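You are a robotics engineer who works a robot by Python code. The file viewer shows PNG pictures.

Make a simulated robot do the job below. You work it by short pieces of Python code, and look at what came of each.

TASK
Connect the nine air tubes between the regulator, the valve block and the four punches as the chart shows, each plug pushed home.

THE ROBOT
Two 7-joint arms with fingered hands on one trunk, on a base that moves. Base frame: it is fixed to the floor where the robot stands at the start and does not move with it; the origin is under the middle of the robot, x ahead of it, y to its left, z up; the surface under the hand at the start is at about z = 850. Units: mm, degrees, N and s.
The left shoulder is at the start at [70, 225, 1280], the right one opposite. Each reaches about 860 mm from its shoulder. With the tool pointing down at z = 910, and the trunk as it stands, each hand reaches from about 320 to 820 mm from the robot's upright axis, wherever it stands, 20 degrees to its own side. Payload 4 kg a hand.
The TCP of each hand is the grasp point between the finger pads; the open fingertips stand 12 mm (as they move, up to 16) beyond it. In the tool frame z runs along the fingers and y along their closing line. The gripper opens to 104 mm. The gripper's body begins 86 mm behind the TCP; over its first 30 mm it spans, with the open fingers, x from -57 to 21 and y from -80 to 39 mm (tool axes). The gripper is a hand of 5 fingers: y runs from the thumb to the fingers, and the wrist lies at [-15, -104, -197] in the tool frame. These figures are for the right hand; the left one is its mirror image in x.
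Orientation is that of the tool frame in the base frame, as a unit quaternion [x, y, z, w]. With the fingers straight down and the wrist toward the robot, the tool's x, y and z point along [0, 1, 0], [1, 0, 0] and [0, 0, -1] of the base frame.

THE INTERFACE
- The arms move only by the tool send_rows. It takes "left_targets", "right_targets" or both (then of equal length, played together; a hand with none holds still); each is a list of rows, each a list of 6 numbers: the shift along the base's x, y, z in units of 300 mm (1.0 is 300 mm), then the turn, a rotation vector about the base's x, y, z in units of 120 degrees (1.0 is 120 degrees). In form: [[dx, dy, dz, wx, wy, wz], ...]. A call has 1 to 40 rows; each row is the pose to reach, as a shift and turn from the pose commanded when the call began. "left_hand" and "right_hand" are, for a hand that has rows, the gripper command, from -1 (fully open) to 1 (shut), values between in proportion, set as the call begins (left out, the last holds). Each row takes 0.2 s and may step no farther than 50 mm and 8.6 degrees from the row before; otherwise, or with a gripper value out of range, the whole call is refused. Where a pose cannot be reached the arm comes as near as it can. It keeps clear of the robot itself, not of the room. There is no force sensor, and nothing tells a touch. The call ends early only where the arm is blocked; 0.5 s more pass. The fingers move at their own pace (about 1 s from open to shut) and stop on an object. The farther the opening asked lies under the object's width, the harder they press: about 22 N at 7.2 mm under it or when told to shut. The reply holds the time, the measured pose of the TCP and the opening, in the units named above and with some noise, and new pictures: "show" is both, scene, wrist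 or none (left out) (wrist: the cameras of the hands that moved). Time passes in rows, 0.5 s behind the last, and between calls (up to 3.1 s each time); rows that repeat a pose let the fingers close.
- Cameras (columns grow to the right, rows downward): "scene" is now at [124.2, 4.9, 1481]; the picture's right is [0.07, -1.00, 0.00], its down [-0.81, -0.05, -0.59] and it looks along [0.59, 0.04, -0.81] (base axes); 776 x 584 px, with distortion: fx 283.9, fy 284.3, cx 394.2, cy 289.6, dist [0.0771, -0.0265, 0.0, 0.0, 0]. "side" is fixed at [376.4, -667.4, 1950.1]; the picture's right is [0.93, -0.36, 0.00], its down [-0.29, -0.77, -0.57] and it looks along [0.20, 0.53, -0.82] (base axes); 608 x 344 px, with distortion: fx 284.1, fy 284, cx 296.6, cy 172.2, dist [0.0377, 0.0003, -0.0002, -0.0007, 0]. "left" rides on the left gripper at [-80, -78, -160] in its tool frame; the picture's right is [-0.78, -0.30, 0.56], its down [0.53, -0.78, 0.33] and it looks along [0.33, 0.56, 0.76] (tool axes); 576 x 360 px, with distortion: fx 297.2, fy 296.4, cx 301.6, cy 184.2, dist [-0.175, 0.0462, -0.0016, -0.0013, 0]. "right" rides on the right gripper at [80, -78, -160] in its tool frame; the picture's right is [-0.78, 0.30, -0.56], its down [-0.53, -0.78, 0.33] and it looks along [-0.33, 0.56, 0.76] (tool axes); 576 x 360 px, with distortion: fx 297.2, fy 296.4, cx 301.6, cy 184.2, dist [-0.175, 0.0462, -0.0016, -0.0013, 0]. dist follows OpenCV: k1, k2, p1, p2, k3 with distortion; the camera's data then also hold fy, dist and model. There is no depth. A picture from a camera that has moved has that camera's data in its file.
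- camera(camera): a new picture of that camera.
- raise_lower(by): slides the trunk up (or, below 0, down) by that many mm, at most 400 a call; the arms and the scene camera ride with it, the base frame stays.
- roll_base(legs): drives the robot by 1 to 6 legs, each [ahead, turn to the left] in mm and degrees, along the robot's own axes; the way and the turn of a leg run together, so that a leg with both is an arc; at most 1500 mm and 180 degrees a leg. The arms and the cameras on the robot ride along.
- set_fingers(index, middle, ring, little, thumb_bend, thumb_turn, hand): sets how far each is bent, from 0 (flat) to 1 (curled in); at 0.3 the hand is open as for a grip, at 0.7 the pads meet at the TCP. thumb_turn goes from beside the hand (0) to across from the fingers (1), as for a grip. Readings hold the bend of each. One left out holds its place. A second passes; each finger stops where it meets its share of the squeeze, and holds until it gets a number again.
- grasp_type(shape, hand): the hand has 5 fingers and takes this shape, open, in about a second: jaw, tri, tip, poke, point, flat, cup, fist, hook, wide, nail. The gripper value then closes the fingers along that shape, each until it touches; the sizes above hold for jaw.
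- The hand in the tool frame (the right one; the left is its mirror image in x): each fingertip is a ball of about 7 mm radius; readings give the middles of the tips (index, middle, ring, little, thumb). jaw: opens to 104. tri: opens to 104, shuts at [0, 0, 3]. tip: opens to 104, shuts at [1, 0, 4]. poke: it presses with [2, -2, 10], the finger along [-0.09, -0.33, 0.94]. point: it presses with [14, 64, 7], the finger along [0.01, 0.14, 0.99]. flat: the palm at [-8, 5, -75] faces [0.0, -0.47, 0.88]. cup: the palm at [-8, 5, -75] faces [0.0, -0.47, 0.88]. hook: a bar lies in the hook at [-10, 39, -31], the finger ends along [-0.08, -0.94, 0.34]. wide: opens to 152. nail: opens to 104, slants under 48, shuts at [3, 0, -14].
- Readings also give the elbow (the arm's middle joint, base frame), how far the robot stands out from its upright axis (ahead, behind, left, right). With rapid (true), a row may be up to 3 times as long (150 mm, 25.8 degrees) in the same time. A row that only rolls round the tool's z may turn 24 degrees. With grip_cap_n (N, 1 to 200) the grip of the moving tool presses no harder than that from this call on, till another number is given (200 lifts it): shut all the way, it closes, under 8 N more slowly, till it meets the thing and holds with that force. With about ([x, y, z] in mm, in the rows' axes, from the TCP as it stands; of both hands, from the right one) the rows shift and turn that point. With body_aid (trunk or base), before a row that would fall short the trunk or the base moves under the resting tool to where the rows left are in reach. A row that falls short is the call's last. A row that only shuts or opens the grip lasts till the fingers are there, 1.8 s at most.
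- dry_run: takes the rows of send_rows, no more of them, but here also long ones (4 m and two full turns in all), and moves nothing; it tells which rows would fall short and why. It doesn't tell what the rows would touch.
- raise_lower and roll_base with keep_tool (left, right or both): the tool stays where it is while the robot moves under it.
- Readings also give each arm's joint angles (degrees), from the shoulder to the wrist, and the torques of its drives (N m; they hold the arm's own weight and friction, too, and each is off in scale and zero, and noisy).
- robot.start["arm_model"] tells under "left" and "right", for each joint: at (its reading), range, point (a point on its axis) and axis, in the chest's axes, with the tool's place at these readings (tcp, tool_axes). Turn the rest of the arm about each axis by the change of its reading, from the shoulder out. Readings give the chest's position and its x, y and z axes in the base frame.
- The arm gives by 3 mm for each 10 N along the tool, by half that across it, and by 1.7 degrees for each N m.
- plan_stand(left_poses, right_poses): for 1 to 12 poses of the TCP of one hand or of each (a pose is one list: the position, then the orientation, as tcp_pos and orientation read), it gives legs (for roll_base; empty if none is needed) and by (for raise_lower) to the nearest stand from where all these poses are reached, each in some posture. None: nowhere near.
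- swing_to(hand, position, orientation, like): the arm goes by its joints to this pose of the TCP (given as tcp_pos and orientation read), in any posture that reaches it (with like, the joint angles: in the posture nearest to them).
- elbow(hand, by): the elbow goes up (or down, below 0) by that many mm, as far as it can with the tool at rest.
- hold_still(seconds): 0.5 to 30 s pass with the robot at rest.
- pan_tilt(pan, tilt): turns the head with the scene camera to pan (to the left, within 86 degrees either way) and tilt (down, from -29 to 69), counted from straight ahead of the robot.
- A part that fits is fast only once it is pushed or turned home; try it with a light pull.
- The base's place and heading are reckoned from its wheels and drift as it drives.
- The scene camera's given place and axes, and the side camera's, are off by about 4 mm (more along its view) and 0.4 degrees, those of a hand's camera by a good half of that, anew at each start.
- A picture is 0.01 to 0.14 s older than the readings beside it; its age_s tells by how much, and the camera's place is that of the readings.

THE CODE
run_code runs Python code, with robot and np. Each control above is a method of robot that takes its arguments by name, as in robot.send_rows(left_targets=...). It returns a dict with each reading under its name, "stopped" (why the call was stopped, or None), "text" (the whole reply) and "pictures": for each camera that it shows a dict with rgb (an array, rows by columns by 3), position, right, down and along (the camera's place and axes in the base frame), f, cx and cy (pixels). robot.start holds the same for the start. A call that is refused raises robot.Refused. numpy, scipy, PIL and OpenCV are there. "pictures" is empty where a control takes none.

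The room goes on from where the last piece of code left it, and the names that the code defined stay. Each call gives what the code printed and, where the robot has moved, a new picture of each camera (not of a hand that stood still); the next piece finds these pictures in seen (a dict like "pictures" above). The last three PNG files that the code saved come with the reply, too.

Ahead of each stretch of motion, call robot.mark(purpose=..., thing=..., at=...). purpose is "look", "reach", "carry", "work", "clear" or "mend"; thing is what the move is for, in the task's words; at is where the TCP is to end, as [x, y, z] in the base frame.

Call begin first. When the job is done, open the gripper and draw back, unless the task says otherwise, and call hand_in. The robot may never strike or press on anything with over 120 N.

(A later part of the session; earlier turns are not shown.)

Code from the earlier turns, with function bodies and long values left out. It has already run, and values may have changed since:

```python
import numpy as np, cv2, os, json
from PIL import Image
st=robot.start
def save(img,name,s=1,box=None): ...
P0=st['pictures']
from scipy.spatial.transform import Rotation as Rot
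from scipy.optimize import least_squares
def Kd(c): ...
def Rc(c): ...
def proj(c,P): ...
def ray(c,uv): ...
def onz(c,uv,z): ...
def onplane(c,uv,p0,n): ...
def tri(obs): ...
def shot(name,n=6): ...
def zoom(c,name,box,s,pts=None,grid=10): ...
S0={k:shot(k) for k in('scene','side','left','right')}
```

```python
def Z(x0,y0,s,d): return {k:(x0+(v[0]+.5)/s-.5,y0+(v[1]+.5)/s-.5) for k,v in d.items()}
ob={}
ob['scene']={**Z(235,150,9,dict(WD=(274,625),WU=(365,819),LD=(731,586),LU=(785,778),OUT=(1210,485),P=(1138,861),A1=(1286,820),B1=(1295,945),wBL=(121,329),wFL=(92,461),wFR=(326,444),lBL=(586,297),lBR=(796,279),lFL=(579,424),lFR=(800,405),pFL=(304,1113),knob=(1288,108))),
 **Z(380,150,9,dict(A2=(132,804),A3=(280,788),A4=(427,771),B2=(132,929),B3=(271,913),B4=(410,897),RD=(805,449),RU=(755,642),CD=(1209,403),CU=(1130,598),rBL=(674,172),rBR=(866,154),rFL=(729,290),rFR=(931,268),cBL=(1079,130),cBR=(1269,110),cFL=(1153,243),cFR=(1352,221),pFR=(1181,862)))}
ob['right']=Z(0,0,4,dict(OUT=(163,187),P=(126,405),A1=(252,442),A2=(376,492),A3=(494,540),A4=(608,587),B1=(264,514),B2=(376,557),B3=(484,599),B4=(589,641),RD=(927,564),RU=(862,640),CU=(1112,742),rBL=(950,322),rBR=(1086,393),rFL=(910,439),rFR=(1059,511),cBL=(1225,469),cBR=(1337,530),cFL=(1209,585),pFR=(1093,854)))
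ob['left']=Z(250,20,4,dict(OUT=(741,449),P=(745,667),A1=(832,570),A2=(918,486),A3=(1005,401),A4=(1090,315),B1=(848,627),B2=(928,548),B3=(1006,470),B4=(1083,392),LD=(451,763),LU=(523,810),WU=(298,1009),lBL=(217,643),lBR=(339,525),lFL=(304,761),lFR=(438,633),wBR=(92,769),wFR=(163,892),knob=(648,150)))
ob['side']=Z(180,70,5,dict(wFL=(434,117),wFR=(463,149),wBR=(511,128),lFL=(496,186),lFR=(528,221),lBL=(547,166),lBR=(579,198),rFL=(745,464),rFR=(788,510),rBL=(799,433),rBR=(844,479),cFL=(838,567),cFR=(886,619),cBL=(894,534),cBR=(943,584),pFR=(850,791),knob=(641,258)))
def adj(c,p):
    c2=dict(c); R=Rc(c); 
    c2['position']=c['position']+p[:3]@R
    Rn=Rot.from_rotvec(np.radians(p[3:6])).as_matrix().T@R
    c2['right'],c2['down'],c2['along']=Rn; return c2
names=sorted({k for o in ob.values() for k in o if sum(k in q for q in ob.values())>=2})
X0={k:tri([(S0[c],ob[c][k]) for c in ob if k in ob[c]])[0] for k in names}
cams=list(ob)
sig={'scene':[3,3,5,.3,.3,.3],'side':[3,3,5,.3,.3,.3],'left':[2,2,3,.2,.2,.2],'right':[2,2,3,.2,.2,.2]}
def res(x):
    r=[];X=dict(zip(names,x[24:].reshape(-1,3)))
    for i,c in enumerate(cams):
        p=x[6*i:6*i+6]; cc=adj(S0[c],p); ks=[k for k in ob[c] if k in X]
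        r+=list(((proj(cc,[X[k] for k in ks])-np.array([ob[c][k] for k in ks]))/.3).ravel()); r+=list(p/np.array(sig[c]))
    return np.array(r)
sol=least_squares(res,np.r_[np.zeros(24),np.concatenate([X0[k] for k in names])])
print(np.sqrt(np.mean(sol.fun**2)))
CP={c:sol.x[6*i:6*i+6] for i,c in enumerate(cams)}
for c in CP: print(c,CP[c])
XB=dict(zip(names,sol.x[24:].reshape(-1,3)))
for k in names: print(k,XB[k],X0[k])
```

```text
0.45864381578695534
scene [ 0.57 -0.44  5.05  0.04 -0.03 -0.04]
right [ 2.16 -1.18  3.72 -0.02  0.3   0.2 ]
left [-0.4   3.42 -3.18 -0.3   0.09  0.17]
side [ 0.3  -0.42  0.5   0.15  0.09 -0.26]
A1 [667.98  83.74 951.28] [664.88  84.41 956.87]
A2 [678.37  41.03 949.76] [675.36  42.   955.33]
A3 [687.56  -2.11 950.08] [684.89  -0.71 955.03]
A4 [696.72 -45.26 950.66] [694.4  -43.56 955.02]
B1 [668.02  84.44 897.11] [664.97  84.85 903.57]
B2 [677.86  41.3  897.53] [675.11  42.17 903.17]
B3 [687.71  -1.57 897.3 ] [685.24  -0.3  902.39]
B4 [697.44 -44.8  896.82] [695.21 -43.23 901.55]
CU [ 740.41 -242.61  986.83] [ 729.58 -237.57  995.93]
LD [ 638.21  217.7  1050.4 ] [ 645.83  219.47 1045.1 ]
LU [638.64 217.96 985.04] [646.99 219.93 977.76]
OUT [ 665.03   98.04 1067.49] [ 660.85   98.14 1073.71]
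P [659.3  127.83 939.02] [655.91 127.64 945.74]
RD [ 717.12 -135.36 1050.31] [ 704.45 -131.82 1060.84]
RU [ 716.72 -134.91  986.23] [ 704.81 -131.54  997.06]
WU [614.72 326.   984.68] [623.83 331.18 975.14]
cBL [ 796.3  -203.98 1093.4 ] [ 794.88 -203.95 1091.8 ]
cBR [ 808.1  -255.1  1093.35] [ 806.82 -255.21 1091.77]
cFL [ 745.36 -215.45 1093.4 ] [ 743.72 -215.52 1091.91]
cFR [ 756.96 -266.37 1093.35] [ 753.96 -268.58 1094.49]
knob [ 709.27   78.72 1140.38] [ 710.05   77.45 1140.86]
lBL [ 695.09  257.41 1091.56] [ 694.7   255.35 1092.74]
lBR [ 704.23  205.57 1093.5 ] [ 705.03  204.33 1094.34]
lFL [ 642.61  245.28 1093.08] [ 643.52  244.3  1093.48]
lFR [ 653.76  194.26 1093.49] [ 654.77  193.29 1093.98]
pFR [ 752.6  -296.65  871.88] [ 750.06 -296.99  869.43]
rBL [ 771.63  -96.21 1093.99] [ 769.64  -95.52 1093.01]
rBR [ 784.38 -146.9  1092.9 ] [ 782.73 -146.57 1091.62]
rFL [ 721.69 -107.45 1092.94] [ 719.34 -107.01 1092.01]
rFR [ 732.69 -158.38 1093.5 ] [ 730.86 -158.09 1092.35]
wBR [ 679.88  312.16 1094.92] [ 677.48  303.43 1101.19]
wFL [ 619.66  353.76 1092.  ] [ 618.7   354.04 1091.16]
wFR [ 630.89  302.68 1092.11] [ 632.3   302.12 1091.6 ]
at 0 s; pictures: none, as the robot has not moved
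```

```python
C0={c:adj(S0[c],CP[c]) for c in CP}
pk=['A1','A2','A3','A4','B1','B2','B3','B4','P','OUT','LD','LU','WU','RD','RU','CU']
A=np.array([XB[k] for k in pk]); m=A.mean(0); 
w,vv=np.linalg.eigh(np.cov((A-m)[:,:2].T)); U=np.r_[vv[:,0]*np.sign(vv[0,0]),0]; V=np.cross([0,0,1],U); print(U,np.degrees(np.arctan2(U[1],U[0])))
M=np.array([U,V,[0,0,1]])
for k in names: print(k,M@XB[k])
u0=(A@U).mean(); print(u0)
for k in('WD','CD'): print(k,M@onplane(C0['scene'],ob['scene'][k],U*u0,U)[0])
def rect(c,name,z,ur,vr,s=1.,grid=50):
    us=np.arange(ur[1],ur[0],-1/s); vs=np.arange(vr[1],vr[0],-1/s)
    VV,UU=np.meshgrid(vs,us); P=np.stack([UU,VV,np.full_like(UU,z)],-1).reshape(-1,3)@M
    uv=proj(c,P).reshape(len(us),len(vs),2).astype(np.float32)
    X=(P-c['position'])@Rc(c).T; bad=((X[:,2]<=0)|(np.hypot(X[:,0],X[:,1])/np.maximum(X[:,2],1e-6)>1.6)).reshape(len(us),len(vs)); uv[bad]=-10
    img=cv2.remap(c['rgb'],uv[...,0],uv[...,1],cv2.INTER_CUBIC)
    if grid:
        for v in range(int(np.ceil(vr[0]/grid))*grid,int(vr[1]),grid):
            X=int((vr[1]-v)*s); cv2.line(img,(X,0),(X,8),(255,0,255),1); cv2.putText(img,str(v),(X-14,20),0,.4,(255,0,255),1)
        for u in range(int(np.ceil(ur[0]/grid))*grid,int(ur[1]),grid):
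            Y=int((ur[1]-u)*s); cv2.line(img,(0,Y),(8,Y),(255,0,255),1); cv2.putText(img,str(u),(10,Y+4),0,.4,(255,0,255),1)
    if name: Image.fromarray(img).save(name)
    return img
rect(C0['scene'],'a.png',857,(300,950),(-750,550),1.2)
rect(C0['side'],'b.png',857,(300,950),(-750,550),1.2)
rect(C0['right'],'c.png',857,(300,950),(-750,550),1.2);
```

```text
[0.98 0.22 0.  ] 12.501118354554764
A1 [670.27 -62.84 951.28]
A2 [ 671.16 -106.78  949.76]
A3 [ 670.8  -150.89  950.08]
A4 [ 670.41 -195.    950.66]
B1 [670.46 -62.16 897.11]
B2 [ 670.72 -106.41  897.53]
B3 [ 671.06 -150.39  897.3 ]
B4 [ 671.2  -194.7   896.82]
CU [ 670.34 -397.13  986.83]
LD [ 670.21   74.39 1050.4 ]
LU [670.68  74.55 985.04]
OUT [ 670.49  -48.24 1067.49]
P [671.34 -17.91 939.02]
RD [ 670.82 -287.38 1050.31]
RU [ 670.53 -286.85  986.23]
WU [670.71 185.21 984.68]
cBL [ 733.27 -371.51 1093.4 ]
cBR [ 733.72 -423.97 1093.35]
cFL [ 681.06 -371.69 1093.4 ]
cFR [ 681.36 -423.91 1093.35]
knob [ 709.49  -76.68 1140.38]
lBL [ 734.33  100.85 1091.56]
lBR [ 732.03   48.26 1093.5 ]
lFL [ 680.47  100.37 1093.08]
lFR [ 680.31   48.14 1093.49]
pFR [ 670.54 -452.53  871.88]
rBL [ 732.51 -260.95 1093.99]
rBR [ 733.99 -313.2  1092.9 ]
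rFL [ 681.32 -261.12 1092.94]
rFR [ 681.03 -313.22 1093.5 ]
wBR [ 731.33  157.6  1094.92]
wFL [ 681.55  211.24 1092.  ]
wFR [ 681.45  158.94 1092.11]
670.6991011711937
WD [ 670.7   184.84 1049.99]
CD [ 670.7  -397.62 1050.81]
at 0 s; pictures: a.png, b.png, c.png
```

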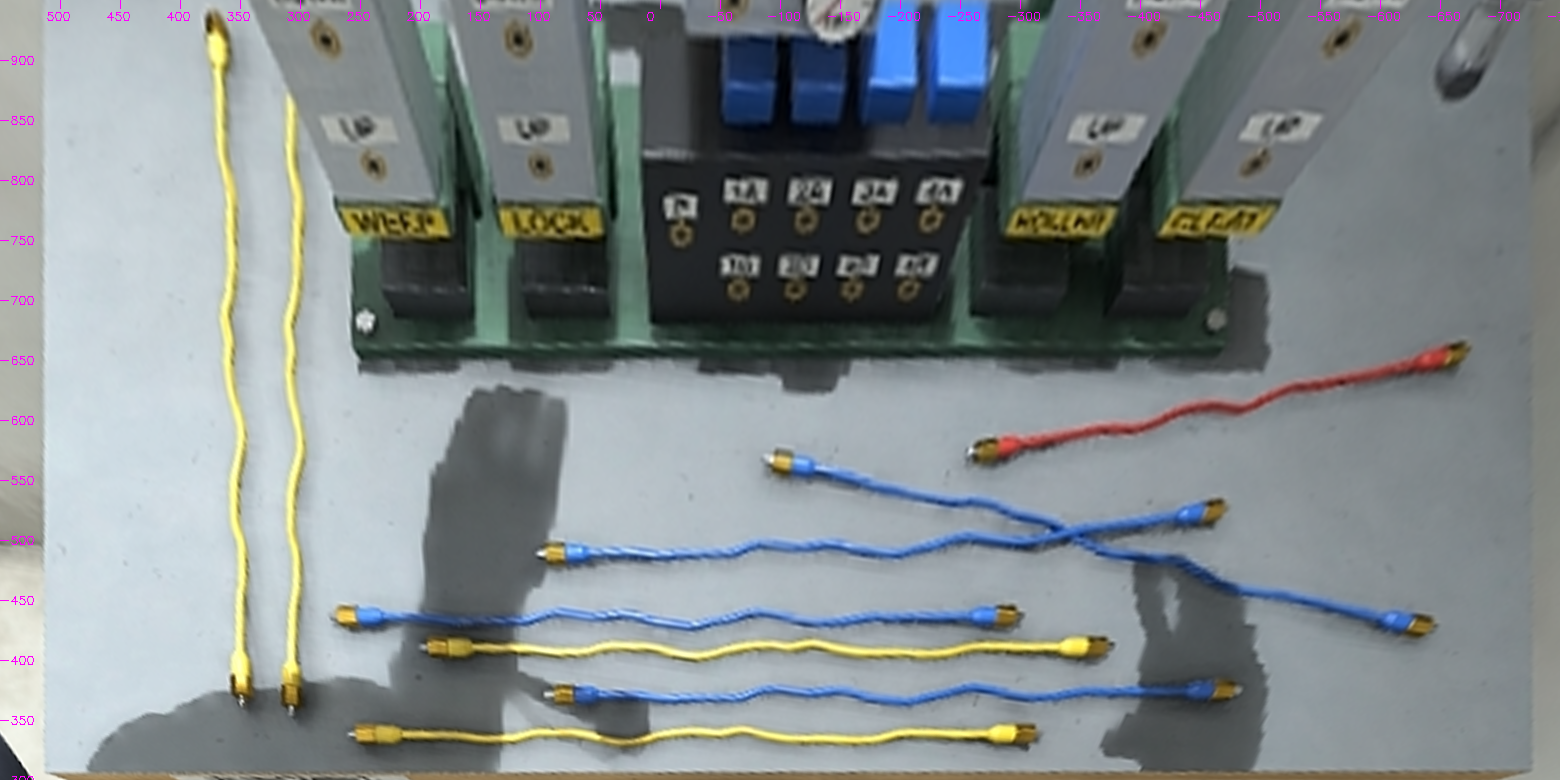

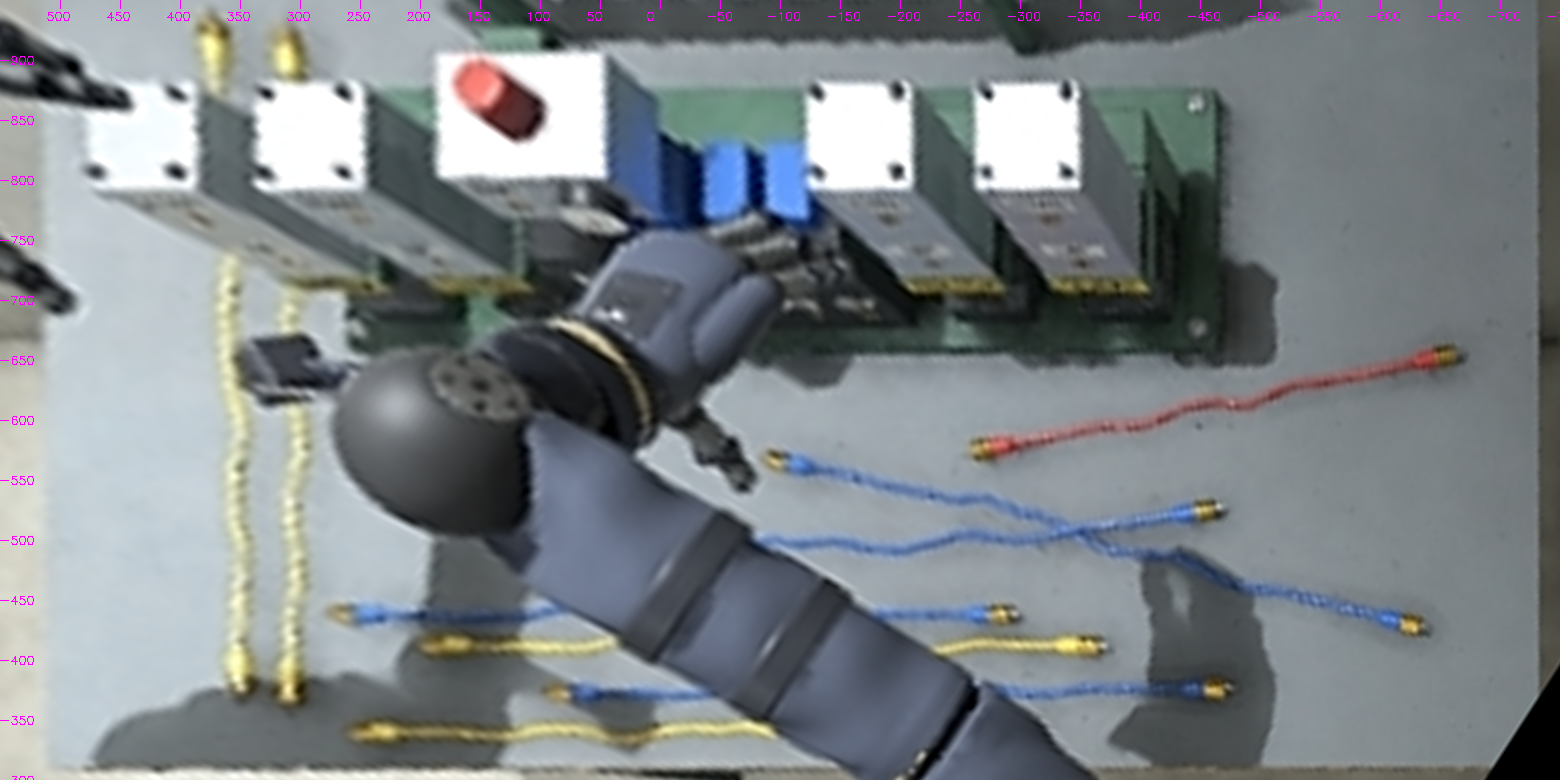

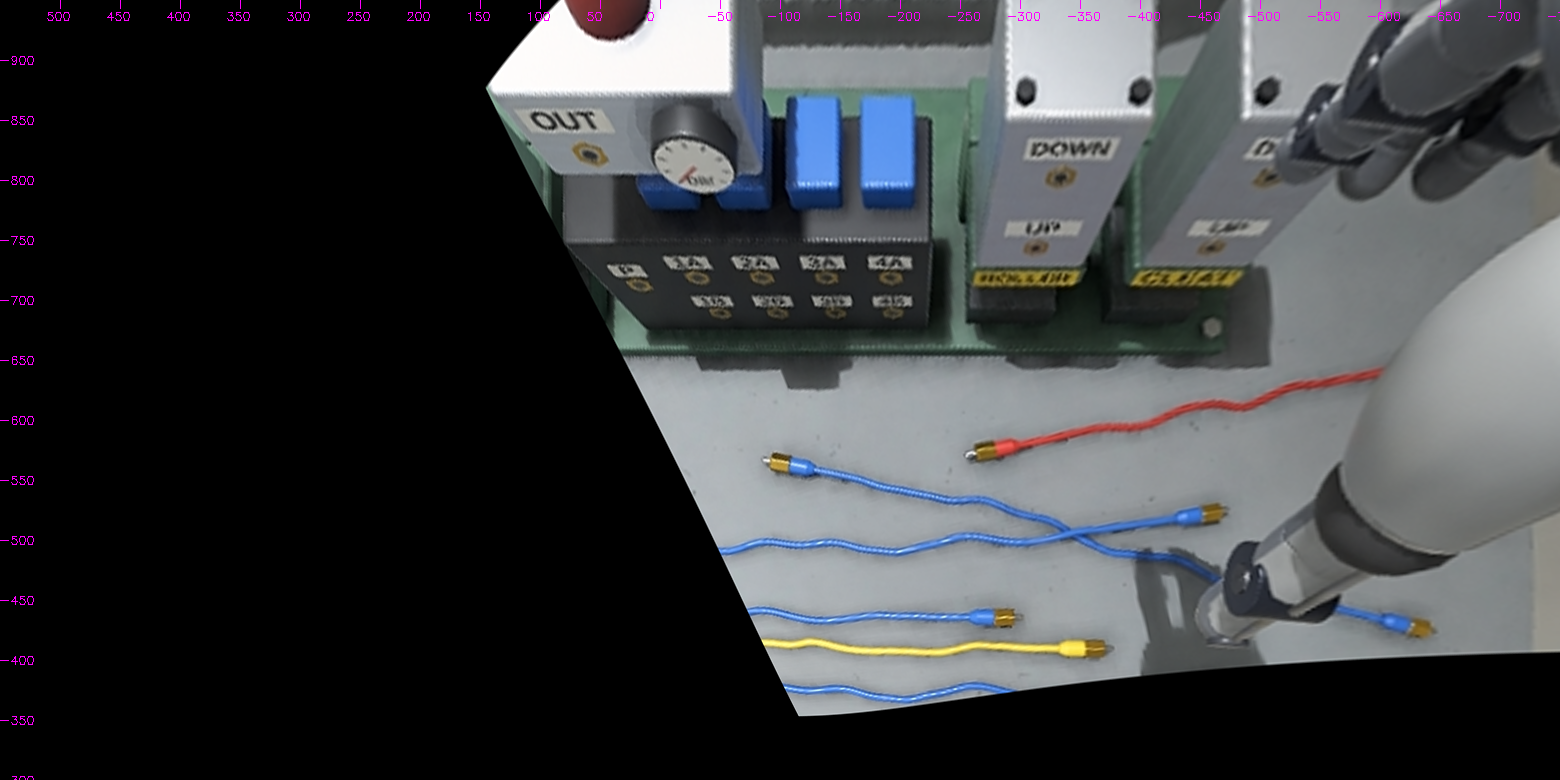

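```python
import time
AM=st['arm_model']
def fk(h,q,full=False):
    m=AM[h]; R=np.eye(3); t=np.zeros(3); pts=[];axs=[]
    for i in range(7):
        a=np.array(m['axis'][i],float); a/=np.linalg.norm(a); p=np.array(m['point'][i],float)
        pts.append(R@p+t); axs.append(R@a)
        Ri=Rot.from_rotvec(a*np.radians(q[i]-m['at'][i])).as_matrix()
        t=R@(p-Ri@p)+t; R=R@Ri
    P=R@np.array(m['tcp'])+t; RR=R@np.array(m['tool_axes']).T
    return (P,RR,np.array(pts),np.array(axs)) if full else (P,RR)
for h in('left','right'):
    P,RR,pts,axs=fk(h,st[h+'_joint angles'],True); print(h,P+st['chest position'],RR,np.linalg.norm(pts[3]-pts[1]),np.linalg.norm(pts[5]-pts[3]))
a=rect(C0['right'],None,858,(540,600),(-150,-70),8,10); b=rect(C0['right'],None,858,(545,605),(-320,-240),8,10)
c=rect(C0['right'],None,858,(410,470),(-320,-240),8,10); d=rect(C0['right'],None,858,(380,440),(-390,-310),8,10)
Image.fromarray(np.vstack([np.hstack([a,b]),np.hstack([c,d])])).save('a.png')
a=rect(C0['scene'],None,858,(540,600),(-150,-70),8,10); b=rect(C0['scene'],None,858,(545,605),(-320,-240),8,10)
c=rect(C0['scene'],None,858,(410,470),(-320,-240),8,10); d=rect(C0['scene'],None,858,(380,440),(-390,-310),8,10)
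Image.fromarray(np.vstack([np.hstack([a,b]),np.hstack([c,d])])).save('b.png')
zoom(S0['scene'],'c.png',(150,0,640,210),3);
```

```text
left [ 571.05  217.21 1212.05] [[-0.  1. -0.]
 [ 1.  0. -0.]
 [-0. -0. -1.]] 330.59860626673935 310.6353163511374
right [ 555.62 -186.45 1222.98] [[-0.  1.  0.]
 [ 1.  0. -0.]
 [-0.  0. -1.]] 330.6087885726297 310.6802390633294
at 0 s; pictures: a.png, b.png, c.png
```

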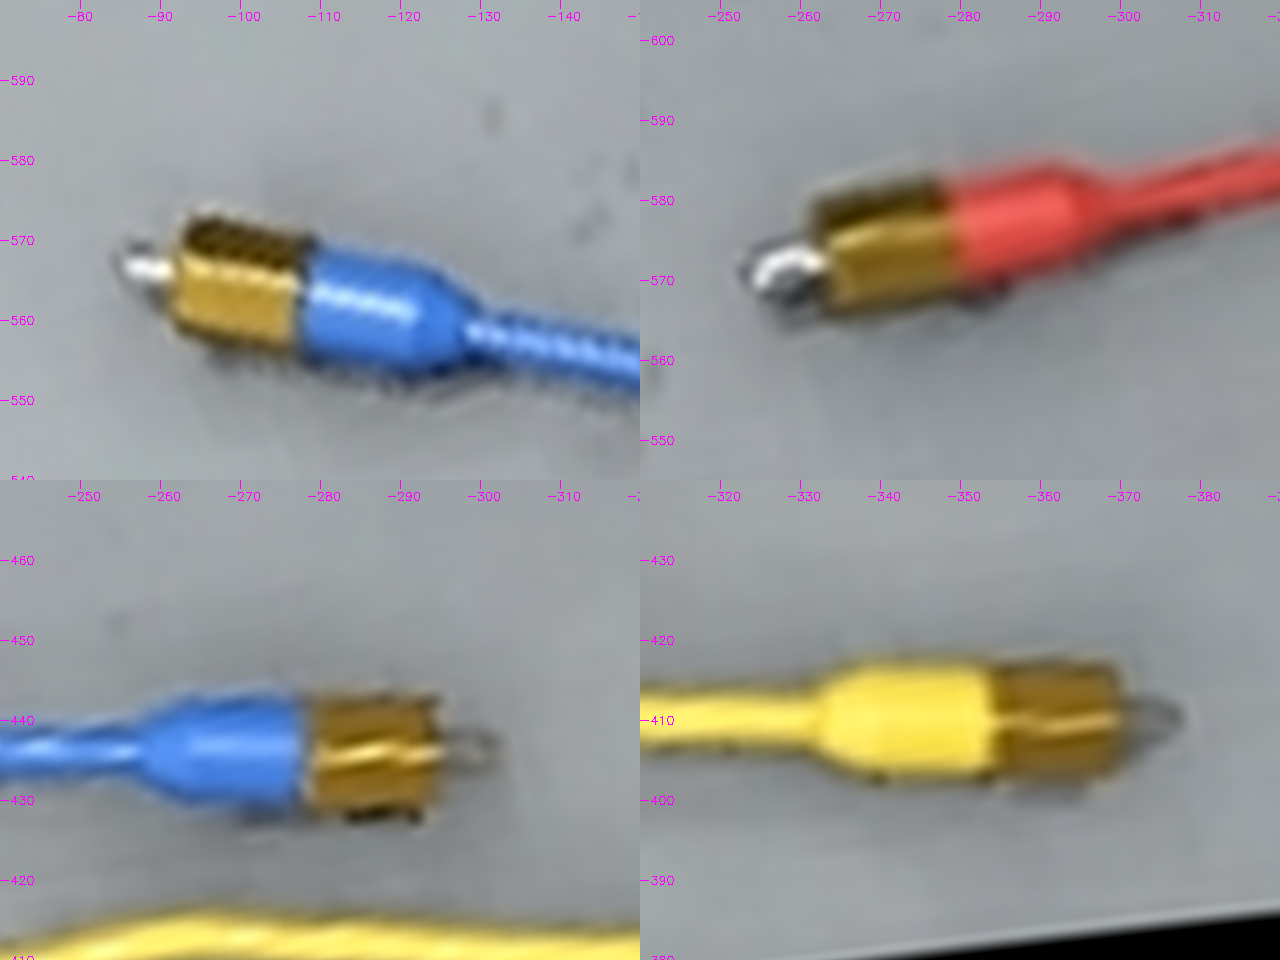

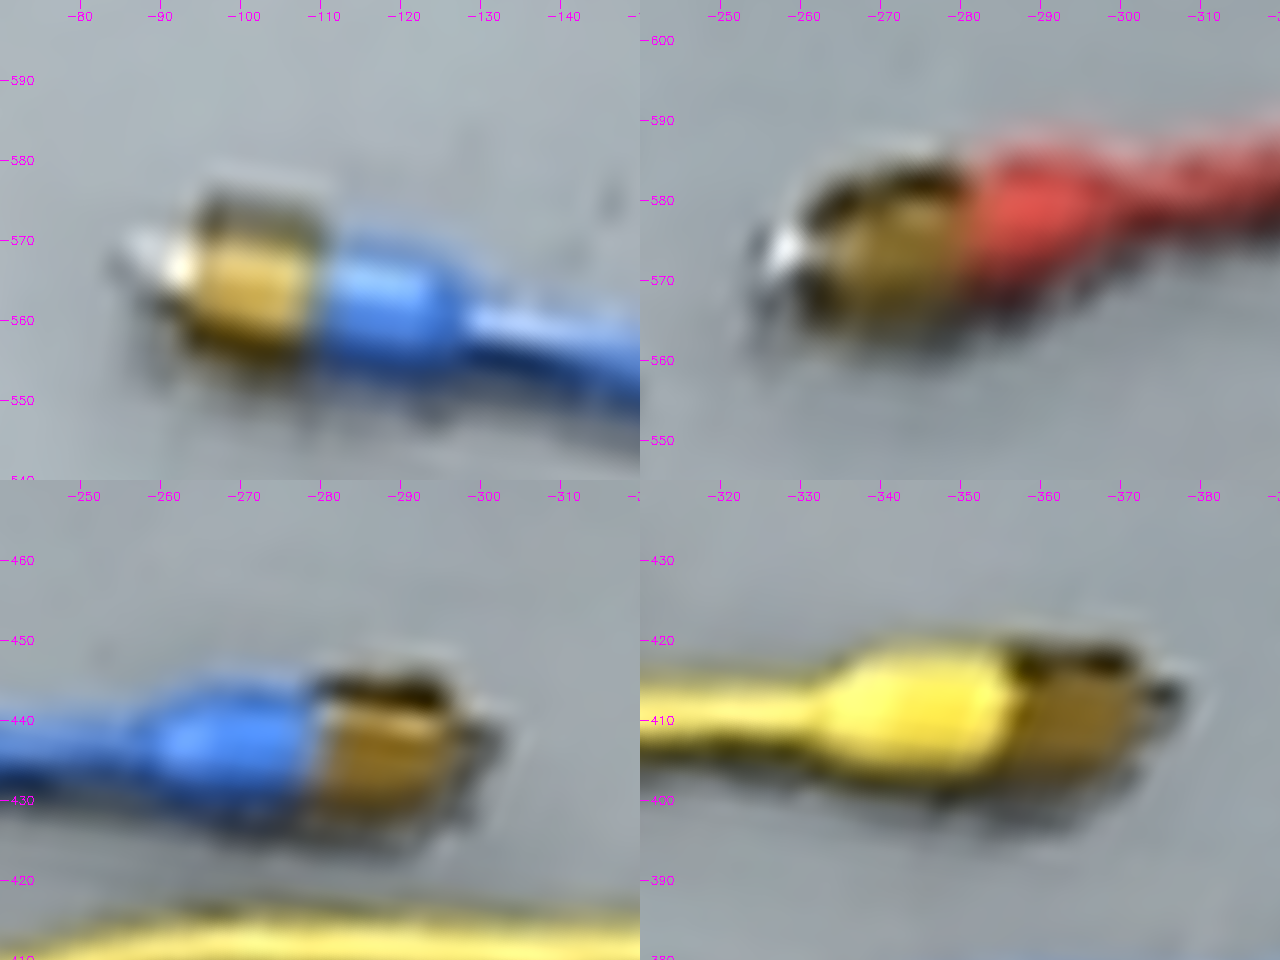

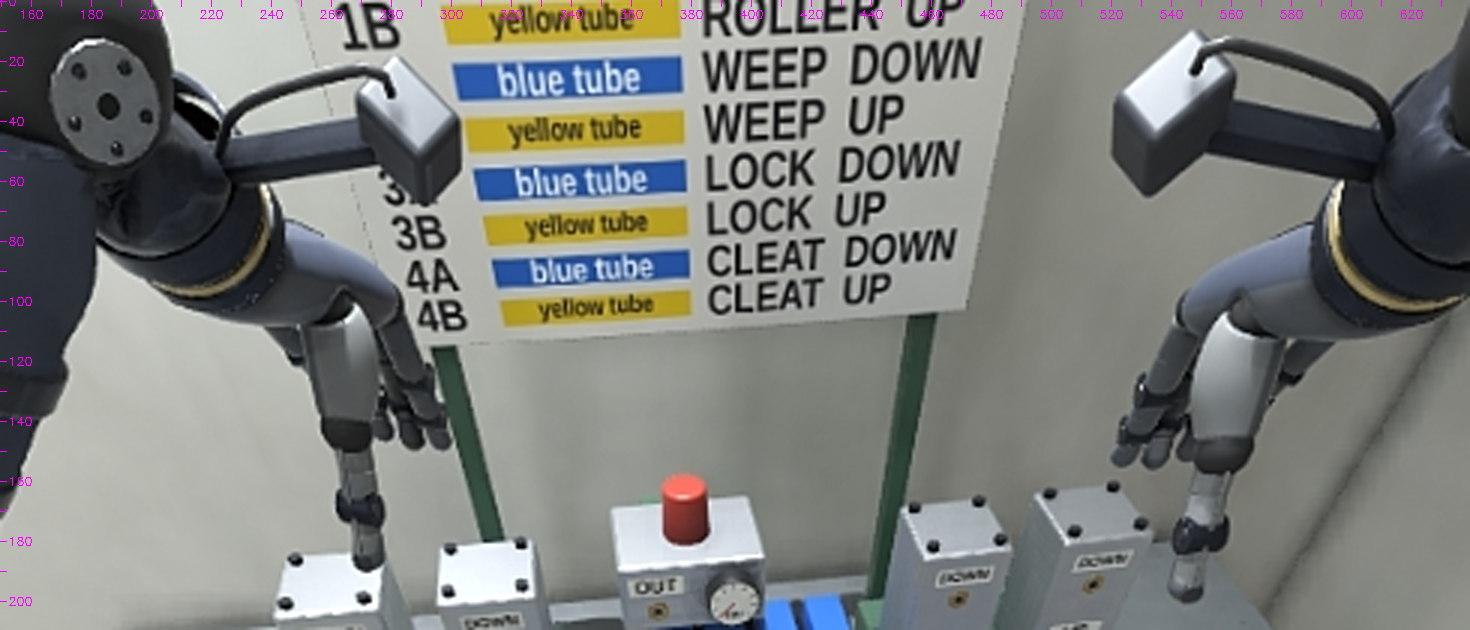

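```python
def W(u,v,z): return np.array([u,v,z],float)@M
def Mf(P): return M@np.array(P,float)
ZZ=np.array([0,0,1.])
SG={'right':1,'left':-1}
TILT=30
def ptool(h,a=None):
    a=np.radians(TILT if a is None else a); return np.array([SG[h]*np.cos(a),0,np.sin(a)])
def dtool(h,a=None):
    a=np.radians(TILT if a is None else a); return np.array([-SG[h]*np.sin(a),0,np.cos(a)])
def pdir(yaw): return np.cos(np.radians(yaw))*U+np.sin(np.radians(yaw))*V
def Rg(h,yaw,roll=0,a=None,pitch=0):
    # yaw: plug direction from U towards V; roll>0 leans the hand to its own side (right hand: to the right of the plug direction)
    p=pdir(yaw); d=-ZZ
    pt,dt=ptool(h,a),dtool(h,a)
    R=np.array([p,d,np.cross(d,p)]).T@np.array([pt,dt,np.cross(dt,pt)])
    R=Rot.from_rotvec(p*np.radians(roll*SG[h])).as_matrix()@R
    if pitch: R=Rot.from_rotvec(np.cross(p,ZZ)*np.radians(pitch)).as_matrix()@R
    return R
CH=np.array(st['chest position'],float)
def ik(h,P,R,q0,ch=None,w=0.02):
    ch=CH if ch is None else ch
    lo,hi=np.array(AM[h]['range']).T; q0=np.clip(np.array(q0,float),lo+2.1,hi-2.1)
    def f(q):
        p,r=fk(h,q); return np.r_[p+ch-P,Rot.from_matrix(r@R.T).as_rotvec()*300,w*(q-q0)]
    s=least_squares(f,q0,bounds=(lo+2,hi-2),max_nfev=60); return s.x,np.linalg.norm(s.fun[:3]),np.degrees(np.linalg.norm(s.fun[3:6])/300)
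qL=np.array(st['left_joint angles']);qR=np.array(st['right_joint angles'])
def flip(q): 
    q=np.array(q,float).copy(); q[4]=(q[4]+360)%360-180; q[5]=-q[5]; q[6]=(q[6]+360)%360-180; return q
tests=[('right','Rl',W(576,-280,858),100,0),('right','Y3l',W(410,168,858),90,0),('right','Y4l',W(338,228,858),90,0),('right','Bcl',W(437,252,858),90,0),
('right','Y3r',W(411,-353,858),-90,0),('right','Bar',W(430,-622,858),-100,0),('right','Bbr',W(522,-452,858),-82,0),
('right','OUT',W(645,-48,1067),0,32),('right','P',W(645,-18,939),0,32),('right','1B',W(645,-62,897),0,0),('right','1B',W(645,-62,897),0,32),('right','1B',W(645,-62,897),0,60),('right','CD',W(645,-398,1050),0,32),('right','LU',W(645,74,985),0,60),
('left','Y3r',W(411,-353,858),-90,0),('left','Y4r',W(338,-293,858),-90,0),('left','Y3l',W(410,168,858),90,0),('left','Bcl',W(437,252,858),90,0),('left','Y2n',W(380,306,858),180,0),
('left','4B',W(645,-195,897),0,32),('left','4B',W(645,-195,897),0,0),('left','1B',W(645,-62,897),0,32),('left','WD',W(645,185,1050),0,32),('left','RU',W(645,-287,985),0,45)]
for h,n,P,yaw,roll in tests:
    q0=qL if h=='left' else qR
    out=[]
    for qq in(q0,flip(q0)):
        qq=qq.copy(); qq[0]=50;qq[3]=60; qq[5]*=.5
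        q,e,ea=ik(h,P,Rg(h,yaw,roll),qq); out.append(f"{q.round(0)} {e:.0f} {ea:.0f}")
    print(h,n,yaw,roll,' | '.join(out))
print(proj(C0['scene'],[S0['left']['position'],S0['right']['position']]))
```

```text
right Rl 100 0 [  56.   39.  -78.   73.  -90.   32. -170.] 15 5 | [ 43.  31. -49.  64.  85. -47.  -8.] 0 0
right Y3l 90 0 [  77.  -16. -128.   89. -162.   53.  -33.] 0 0 | [ 28.  -4. -78.  89.  -1. -61.  84.] 0 0
right Y4l 90 0 [  66.  -21. -121.   89. -162.   64.  -42.] 6 2 | [ 23. -11. -87.  89. -10. -67.  92.] 0 0
right Bcl 90 0 [  58.  -21. -109.   69. -162.   52.  -62.] 3 1 | [ 34. -20. -82.  68.  -0. -56.  89.] 0 0
right Y3r -90 0 [  66.   21.  -97.   66. -103.  113.   47.] 0 0 | [  33.  -21.   20.   60.  -67. -113.  163.] 31 2
right Bar -100 0 [  66.   19.  -82.    7. -126.   98.   -1.] 12 2 | [ 62.  11.  52.  12. -80. -97. 170.] 13 2
right Bbr -82 0 [  66.   -0.  -83.    7. -132.  100.    1.] 6 1 | [ 61.  -9.  45.  15. -82. -99. 170.] 7 1
right OUT 0 32 [  70.   -4.  -62.   70. -145.   99.  -27.] 0 0 | [  67.   -5.  -57.   70.   30. -100.  150.] 0 0
right P 0 32 [  56.  -10.  -62.   59. -159.   86.  -29.] 0 0 | [ 56. -10. -62.  59.  21. -86. 151.] 0 0
right 1B 0 0 [  63.  -21.  -89.   35. -158.   89.  -27.] 1 0 | [ 63. -21. -89.  35.  22. -89. 153.] 1 0
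right 1B 0 32 [  52.   -5.  -61.   60. -160.   81.  -31.] 0 0 | [ 52.  -5. -60.  60.  19. -81. 148.] 0 0
right 1B 0 60 [  46.    4.  -51.   65. -140.   65.  -38.] 0 0 | [ 45.   3. -50.  65.  39. -66. 142.] 0 0
right CD 0 32 [  65.   34.  -51.   73. -132.   85.  -58.] 0 0 | [ 65.  34. -51.  73.  48. -85. 122.] 0 0
right LU 0 60 [  59.   -9.  -62.   61. -139.   70.  -20.] 0 0 | [ 54. -13. -53.  61.  33. -74. 155.] 0 0
left Y3r -90 0 [ 30. -15. -68.  70. -14. -65.  98.] 0 0 | [  62.  -15. -109.   70. -162.   64.  -45.] 0 0
left Y4r -90 0 [ 17.  -7. -70.  91. -22. -74.  96.] 0 0 | [  68.  -12. -120.   91. -162.   76.  -27.] 0 0
left Y3l 90 0 [  30.  -21.   39.   68.  -69. -113.  170.] 101 3 | [ 54.  35. -84.  86. -93. 113.  78.] 0 0
left Bcl 90 0 [  32.  -21.   45.   76.  -77. -113.  161.] 40 0 | [ 54.  44. -83.  85. -97. 113.  67.] 0 0
left Y2n 180 0 [  2.  61. -18.  85. 105. -91. -70.] 0 0 | [  83.   70. -145.  119. -131.   13. -170.] 129 29
left 4B 0 32 [ 52. -15. -45.  45.   2. -86. 162.] 0 0 | [  57.  -11.  -61.   45. -162.   84.  -11.] 0 0
left 4B 0 0 [ 67. -21. -90.  28.  33. -95. 166.] 38 5 | [  67.  -21.  -90.   28. -147.   95.  -14.] 38 5
left 1B 0 32 [ 36.  -0. -32.  76.  -4. -95. 148.] 0 0 | [  47.   11.  -55.   76. -162.   93.  -15.] 0 0
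left WD 0 32 [  36.   33.  -15.  106.   24. -113.  135.] 0 0 | [  36.   33.  -15.  106. -156.  113.  -45.] 0 0
left RU 0 45 [ 65. -21. -51.  36.  19. -80. 169.] 0 0 | [  65.  -21.  -51.   36. -161.   80.  -11.] 0 0
[[289.35  56.77]
 [535.79  53.92]]
at 0 s; pictures: none, as the robot has not moved
```

```python
robot.mark(purpose='reach',thing='red tube, left plug',at=[float(x) for x in W(576,-282,858)])
r=robot.grasp_type(shape='tip',hand='right')
print(r['text'])
LAST=r
s1=shot('scene',4); r1=shot('right',4); l1=shot('left',4); sd=shot('side',4)
zoom(s1,'a.png',(480,10,680,220),6)
zoom(r1,'b.png',(200,80,576,360),4)
zoom(sd,'c.png',(235,100,345,200),10);
```

```text
clock: 0.9
left_tcp_pos: [569.7, 217.6, 1211.6]
left_orientation: [0.707, 0.707, 0.0, 0.0]
left_finger_gap: 103.5
left_shape: jaw
left_bend: [0.3, 0.3, 0.3, 0.3, 0.3, 0.97]
left_fingertips: [[-6.2, 57.4, 3.0], [11.2, 59.2, 4.0], [28.4, 59.9, 0.5], [43.4, 57.9, -19.4], [0.3, -59.4, 1.6]]
left_joint angles: [69.0, 37.2, -35.6, 106.2, 49.9, -108.4, 40.4]
left_joint torques: [16.43, 2.24, 4.62, 1.36, -0.73, 0.77, 0.04]
left_elbow: [326.3, 413.9, 1195.7]
right_tcp_pos: [555.9, -184.8, 1223.8]
right_orientation: [0.707, 0.707, -0.001, 0.0]
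right_finger_gap: 103.1
right_shape: tip
right_bend: [0.31, 0.9, 0.92, 0.92, 0.3, 0.97]
right_fingertips: [[0.5, 58.2, 2.7], [-9.6, -4.3, -41.9], [-25.2, -7.9, -50.0], [-37.1, -8.4, -56.6], [0.6, -59.3, 2.0]]
right_joint angles: [84.6, 43.0, -56.7, 108.6, -117.9, 100.2, -125.9]
right_joint torques: [14.94, -2.09, 5.13, -0.55, -0.46, -0.27, 0.09]
right_elbow: [321.5, -438.4, 1268.3]
trunk travel left (down, up): [-775.0, 165.0]
robot x, y, heading: [3.6, -0.4, 0.0]
stands out: [646.0, 270.0, 495.0, 516.0]
chest position: [1.0, -1.6, 1279.5]
chest axes: [[1.0, 0.0, -0.0001], [0.0, 1.0, 0.0], [0.0001, 0.0, 1.0]]
head pan, tilt: [3.8, 53.8]
at 1 s; pictures: scene, side, a.png, b.png, c.png
```

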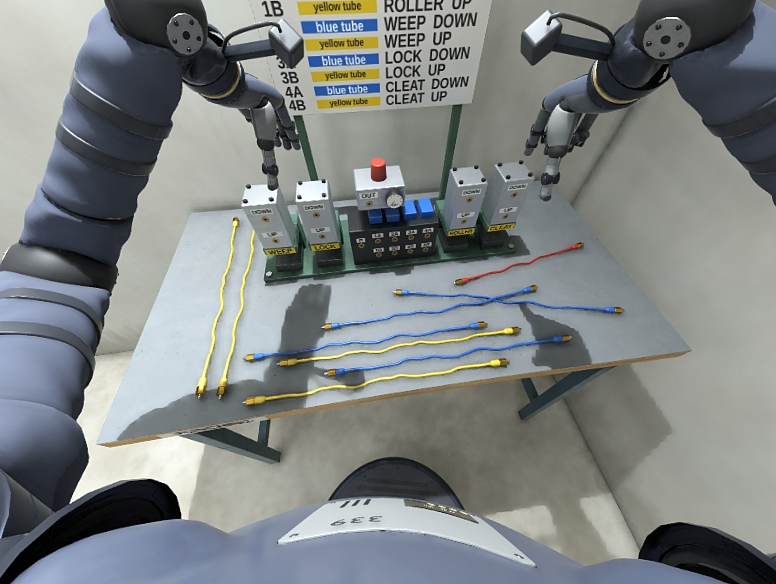

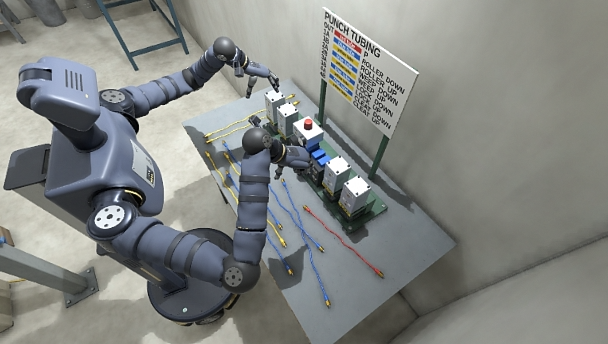

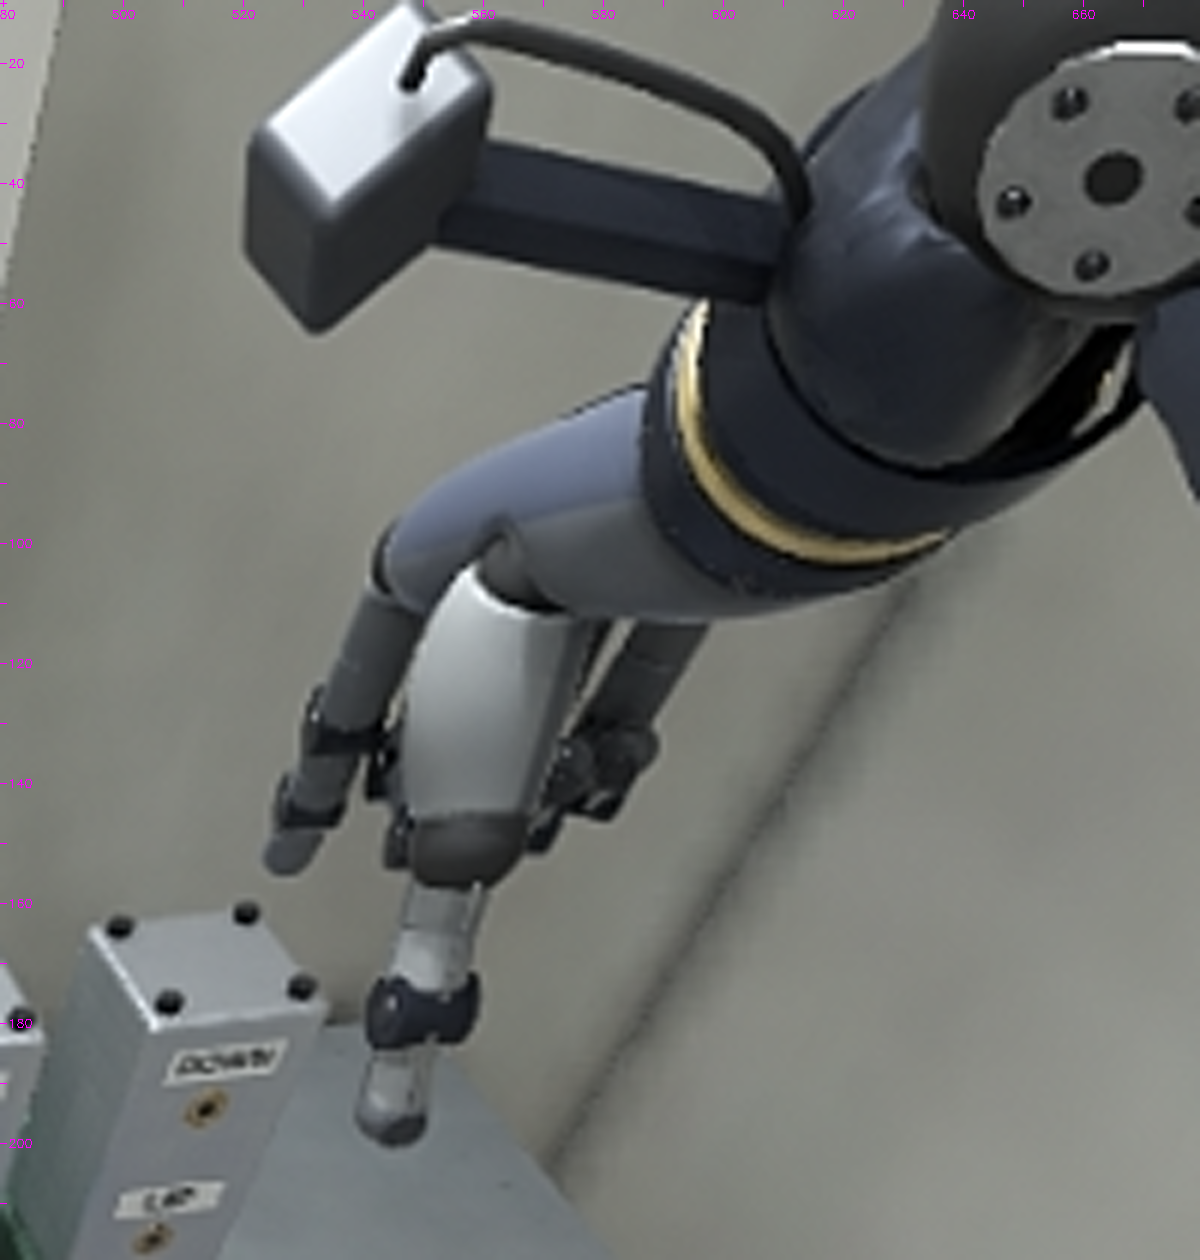

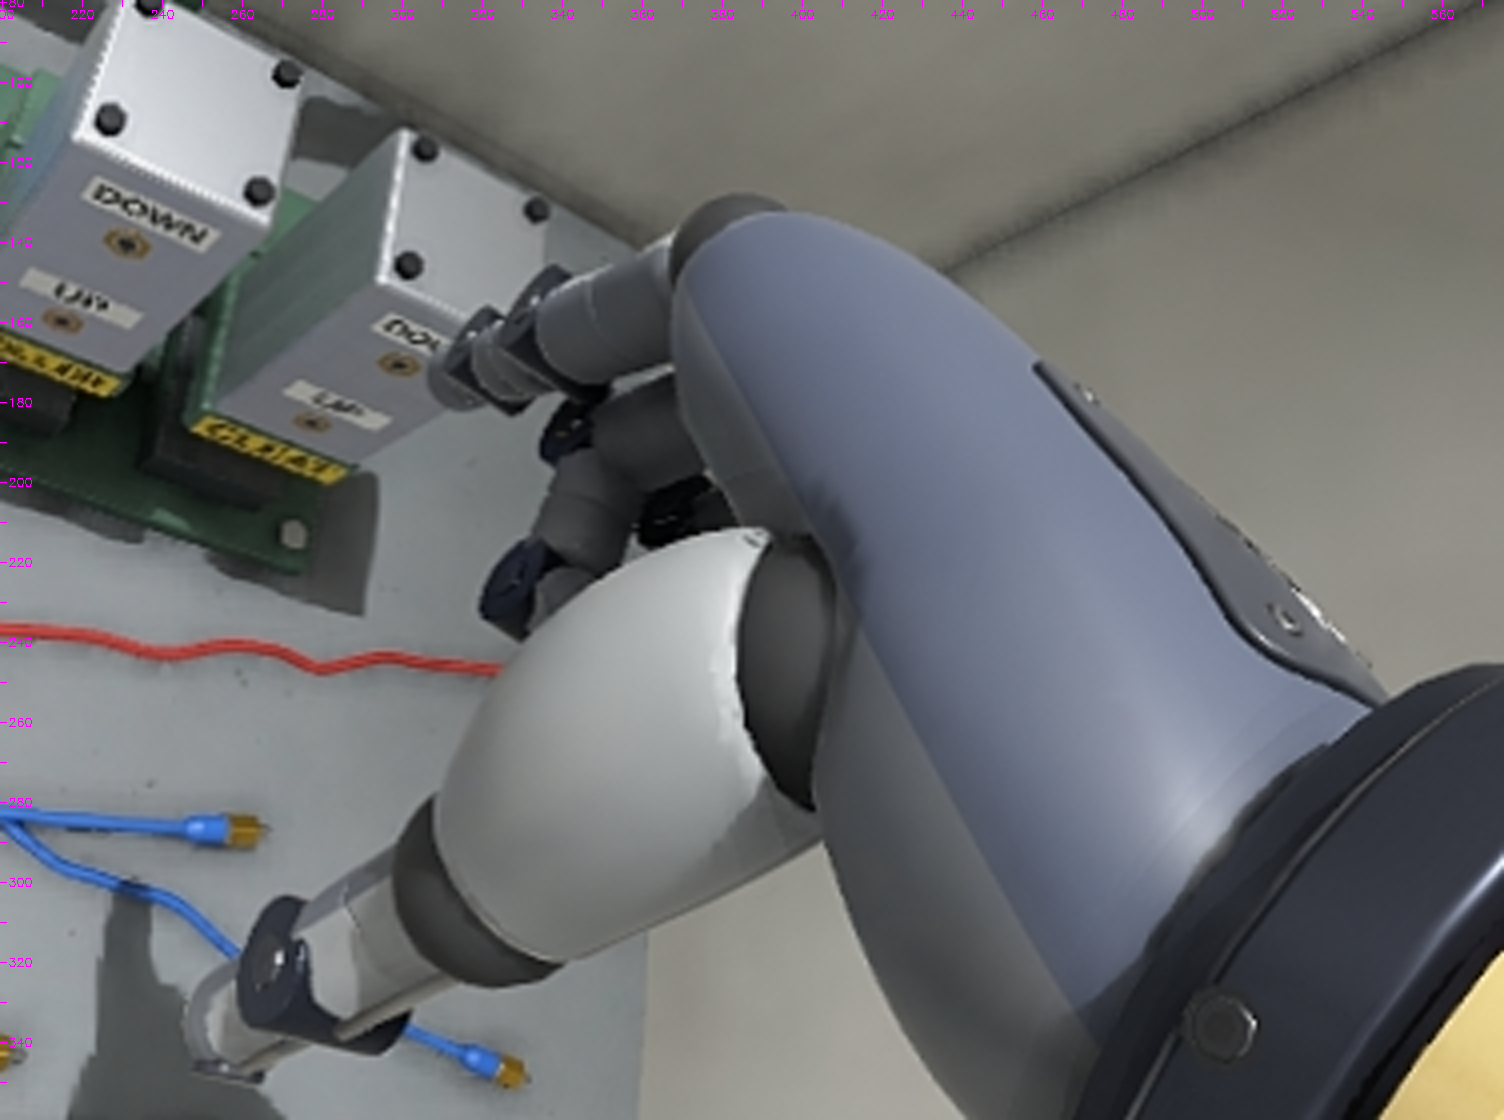

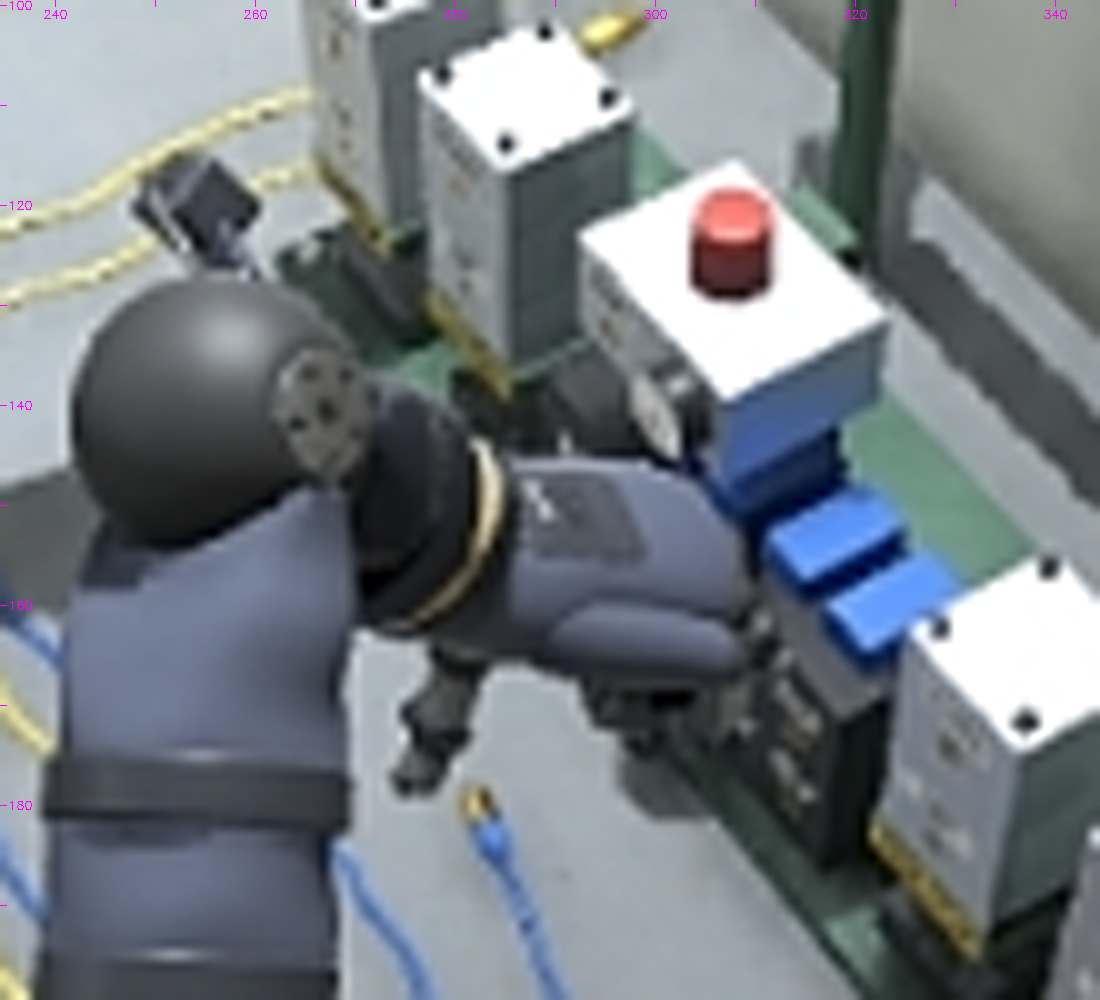

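```python
def pose(h,r=None):
    r=LAST if r is None else r
    return np.array(r[h+'_tcp_pos'],float),Rot.from_quat(r[h+'_orientation']).as_matrix()
a=Z(480,10,6,dict(iMCP=(405,560),iPIP=(345,725),iDIP=(310,805),itip=(293,848),tIP=(422,1012),tMCP=(468,842),ttip=(392,1110),mPIP=(415,775),mDIP=(425,845)))
b=Z(200,80,4,dict(iMCP=(745,270),iPIP=(558,330),iDIP=(492,360),itip=(457,378),tIP=(322,978),tMCP=(478,895),ttip=(240,1025),mPIP=(590,440),mDIP=(530,595)))
P,R=pose('right')
for k in a:
    X,e=tri([(adj(s1,CP['scene']),a[k]),(adj(r1,CP['right']*0),b[k])]); print(k,R.T@(X-P),e)
for t in LAST['right_fingertips']: print(t,proj(r1,P+R@np.array(t)),proj(adj(s1,CP['scene']),P+R@np.array(t)),proj(s1,P+R@np.array(t)))
print(b['itip'],a['itip'],b['ttip'],a['ttip'])
cc=tri([(adj(s1,CP['scene']),(540.5,37)),(C0['side'],(254,120))]); print(R.T@(cc[0]-P),cc[1])
print(R.T@(r1['position']-P), Rc(r1)@R)
```

```text
iMCP [ 11.02  25.12 -79.92] [array([ 0.4, -0.2]), array([-1. , -0.3])]
iPIP [  6.42  39.45 -37.67] [array([-1.4,  0.3]), array([2.5, 1.6])]
iDIP [  4.35  46.1  -14.98] [array([-1.1,  0.2]), array([1.9, 1.3])]
itip [ 3.49 48.43 -2.5 ] [array([-1.1,  0.1]), array([1.8, 1.3])]
tIP [  2.6  -58.66 -21.96] [array([-0.8,  0.2]), array([1.7, 0.9])]
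tMCP [  6.12 -49.68 -55.21] [array([-1.1,  0.5]), array([2.7, 1.2])]
ttip [  1.64 -65.79  -1.78] [array([-0.4,  0.1]), array([0.9, 0.5])]
mPIP [-12.44  33.98 -27.87] [array([-2.1,  0.7]), array([3.8, 1.9])]
mDIP [ -9.06   3.01 -26.81] [array([-1.6,  0.5]), array([3. , 1.5])]
[0.5, 58.2, 2.7] [[318.07 170.33]] [[526.77 151.08]] [[525.48 151.99]]
[-9.6, -4.3, -41.9] [[350.27 235.65]] [[555.39 142.91]] [[553.54 144.13]]
[-25.2, -7.9, -50.0] [[379.09 251.35]] [[570.81 138.27]] [[568.72 139.57]]
[-37.1, -8.4, -56.6] [[402.17 259.39]] [[582.78 133.4 ]] [[580.5  134.79]]
[0.6, -59.3, 2.0] [[263.06 325.36]] [[543.   194.21]] [[541.35 194.79]]
(313.875, 174.125) (528.4166666666666, 150.91666666666666) (259.625, 335.875) (544.9166666666666, 194.58333333333334)
[  82.47  -87.03 -172.55] [array([0.3, 0.6]), array([ 0. , -0.2])]
[  80.07  -80.13 -159.5 ] [[-0.78  0.3  -0.56]
 [-0.53 -0.78  0.33]
 [-0.33  0.56  0.76]]
at 1 s; pictures: none, as the robot has not moved
```

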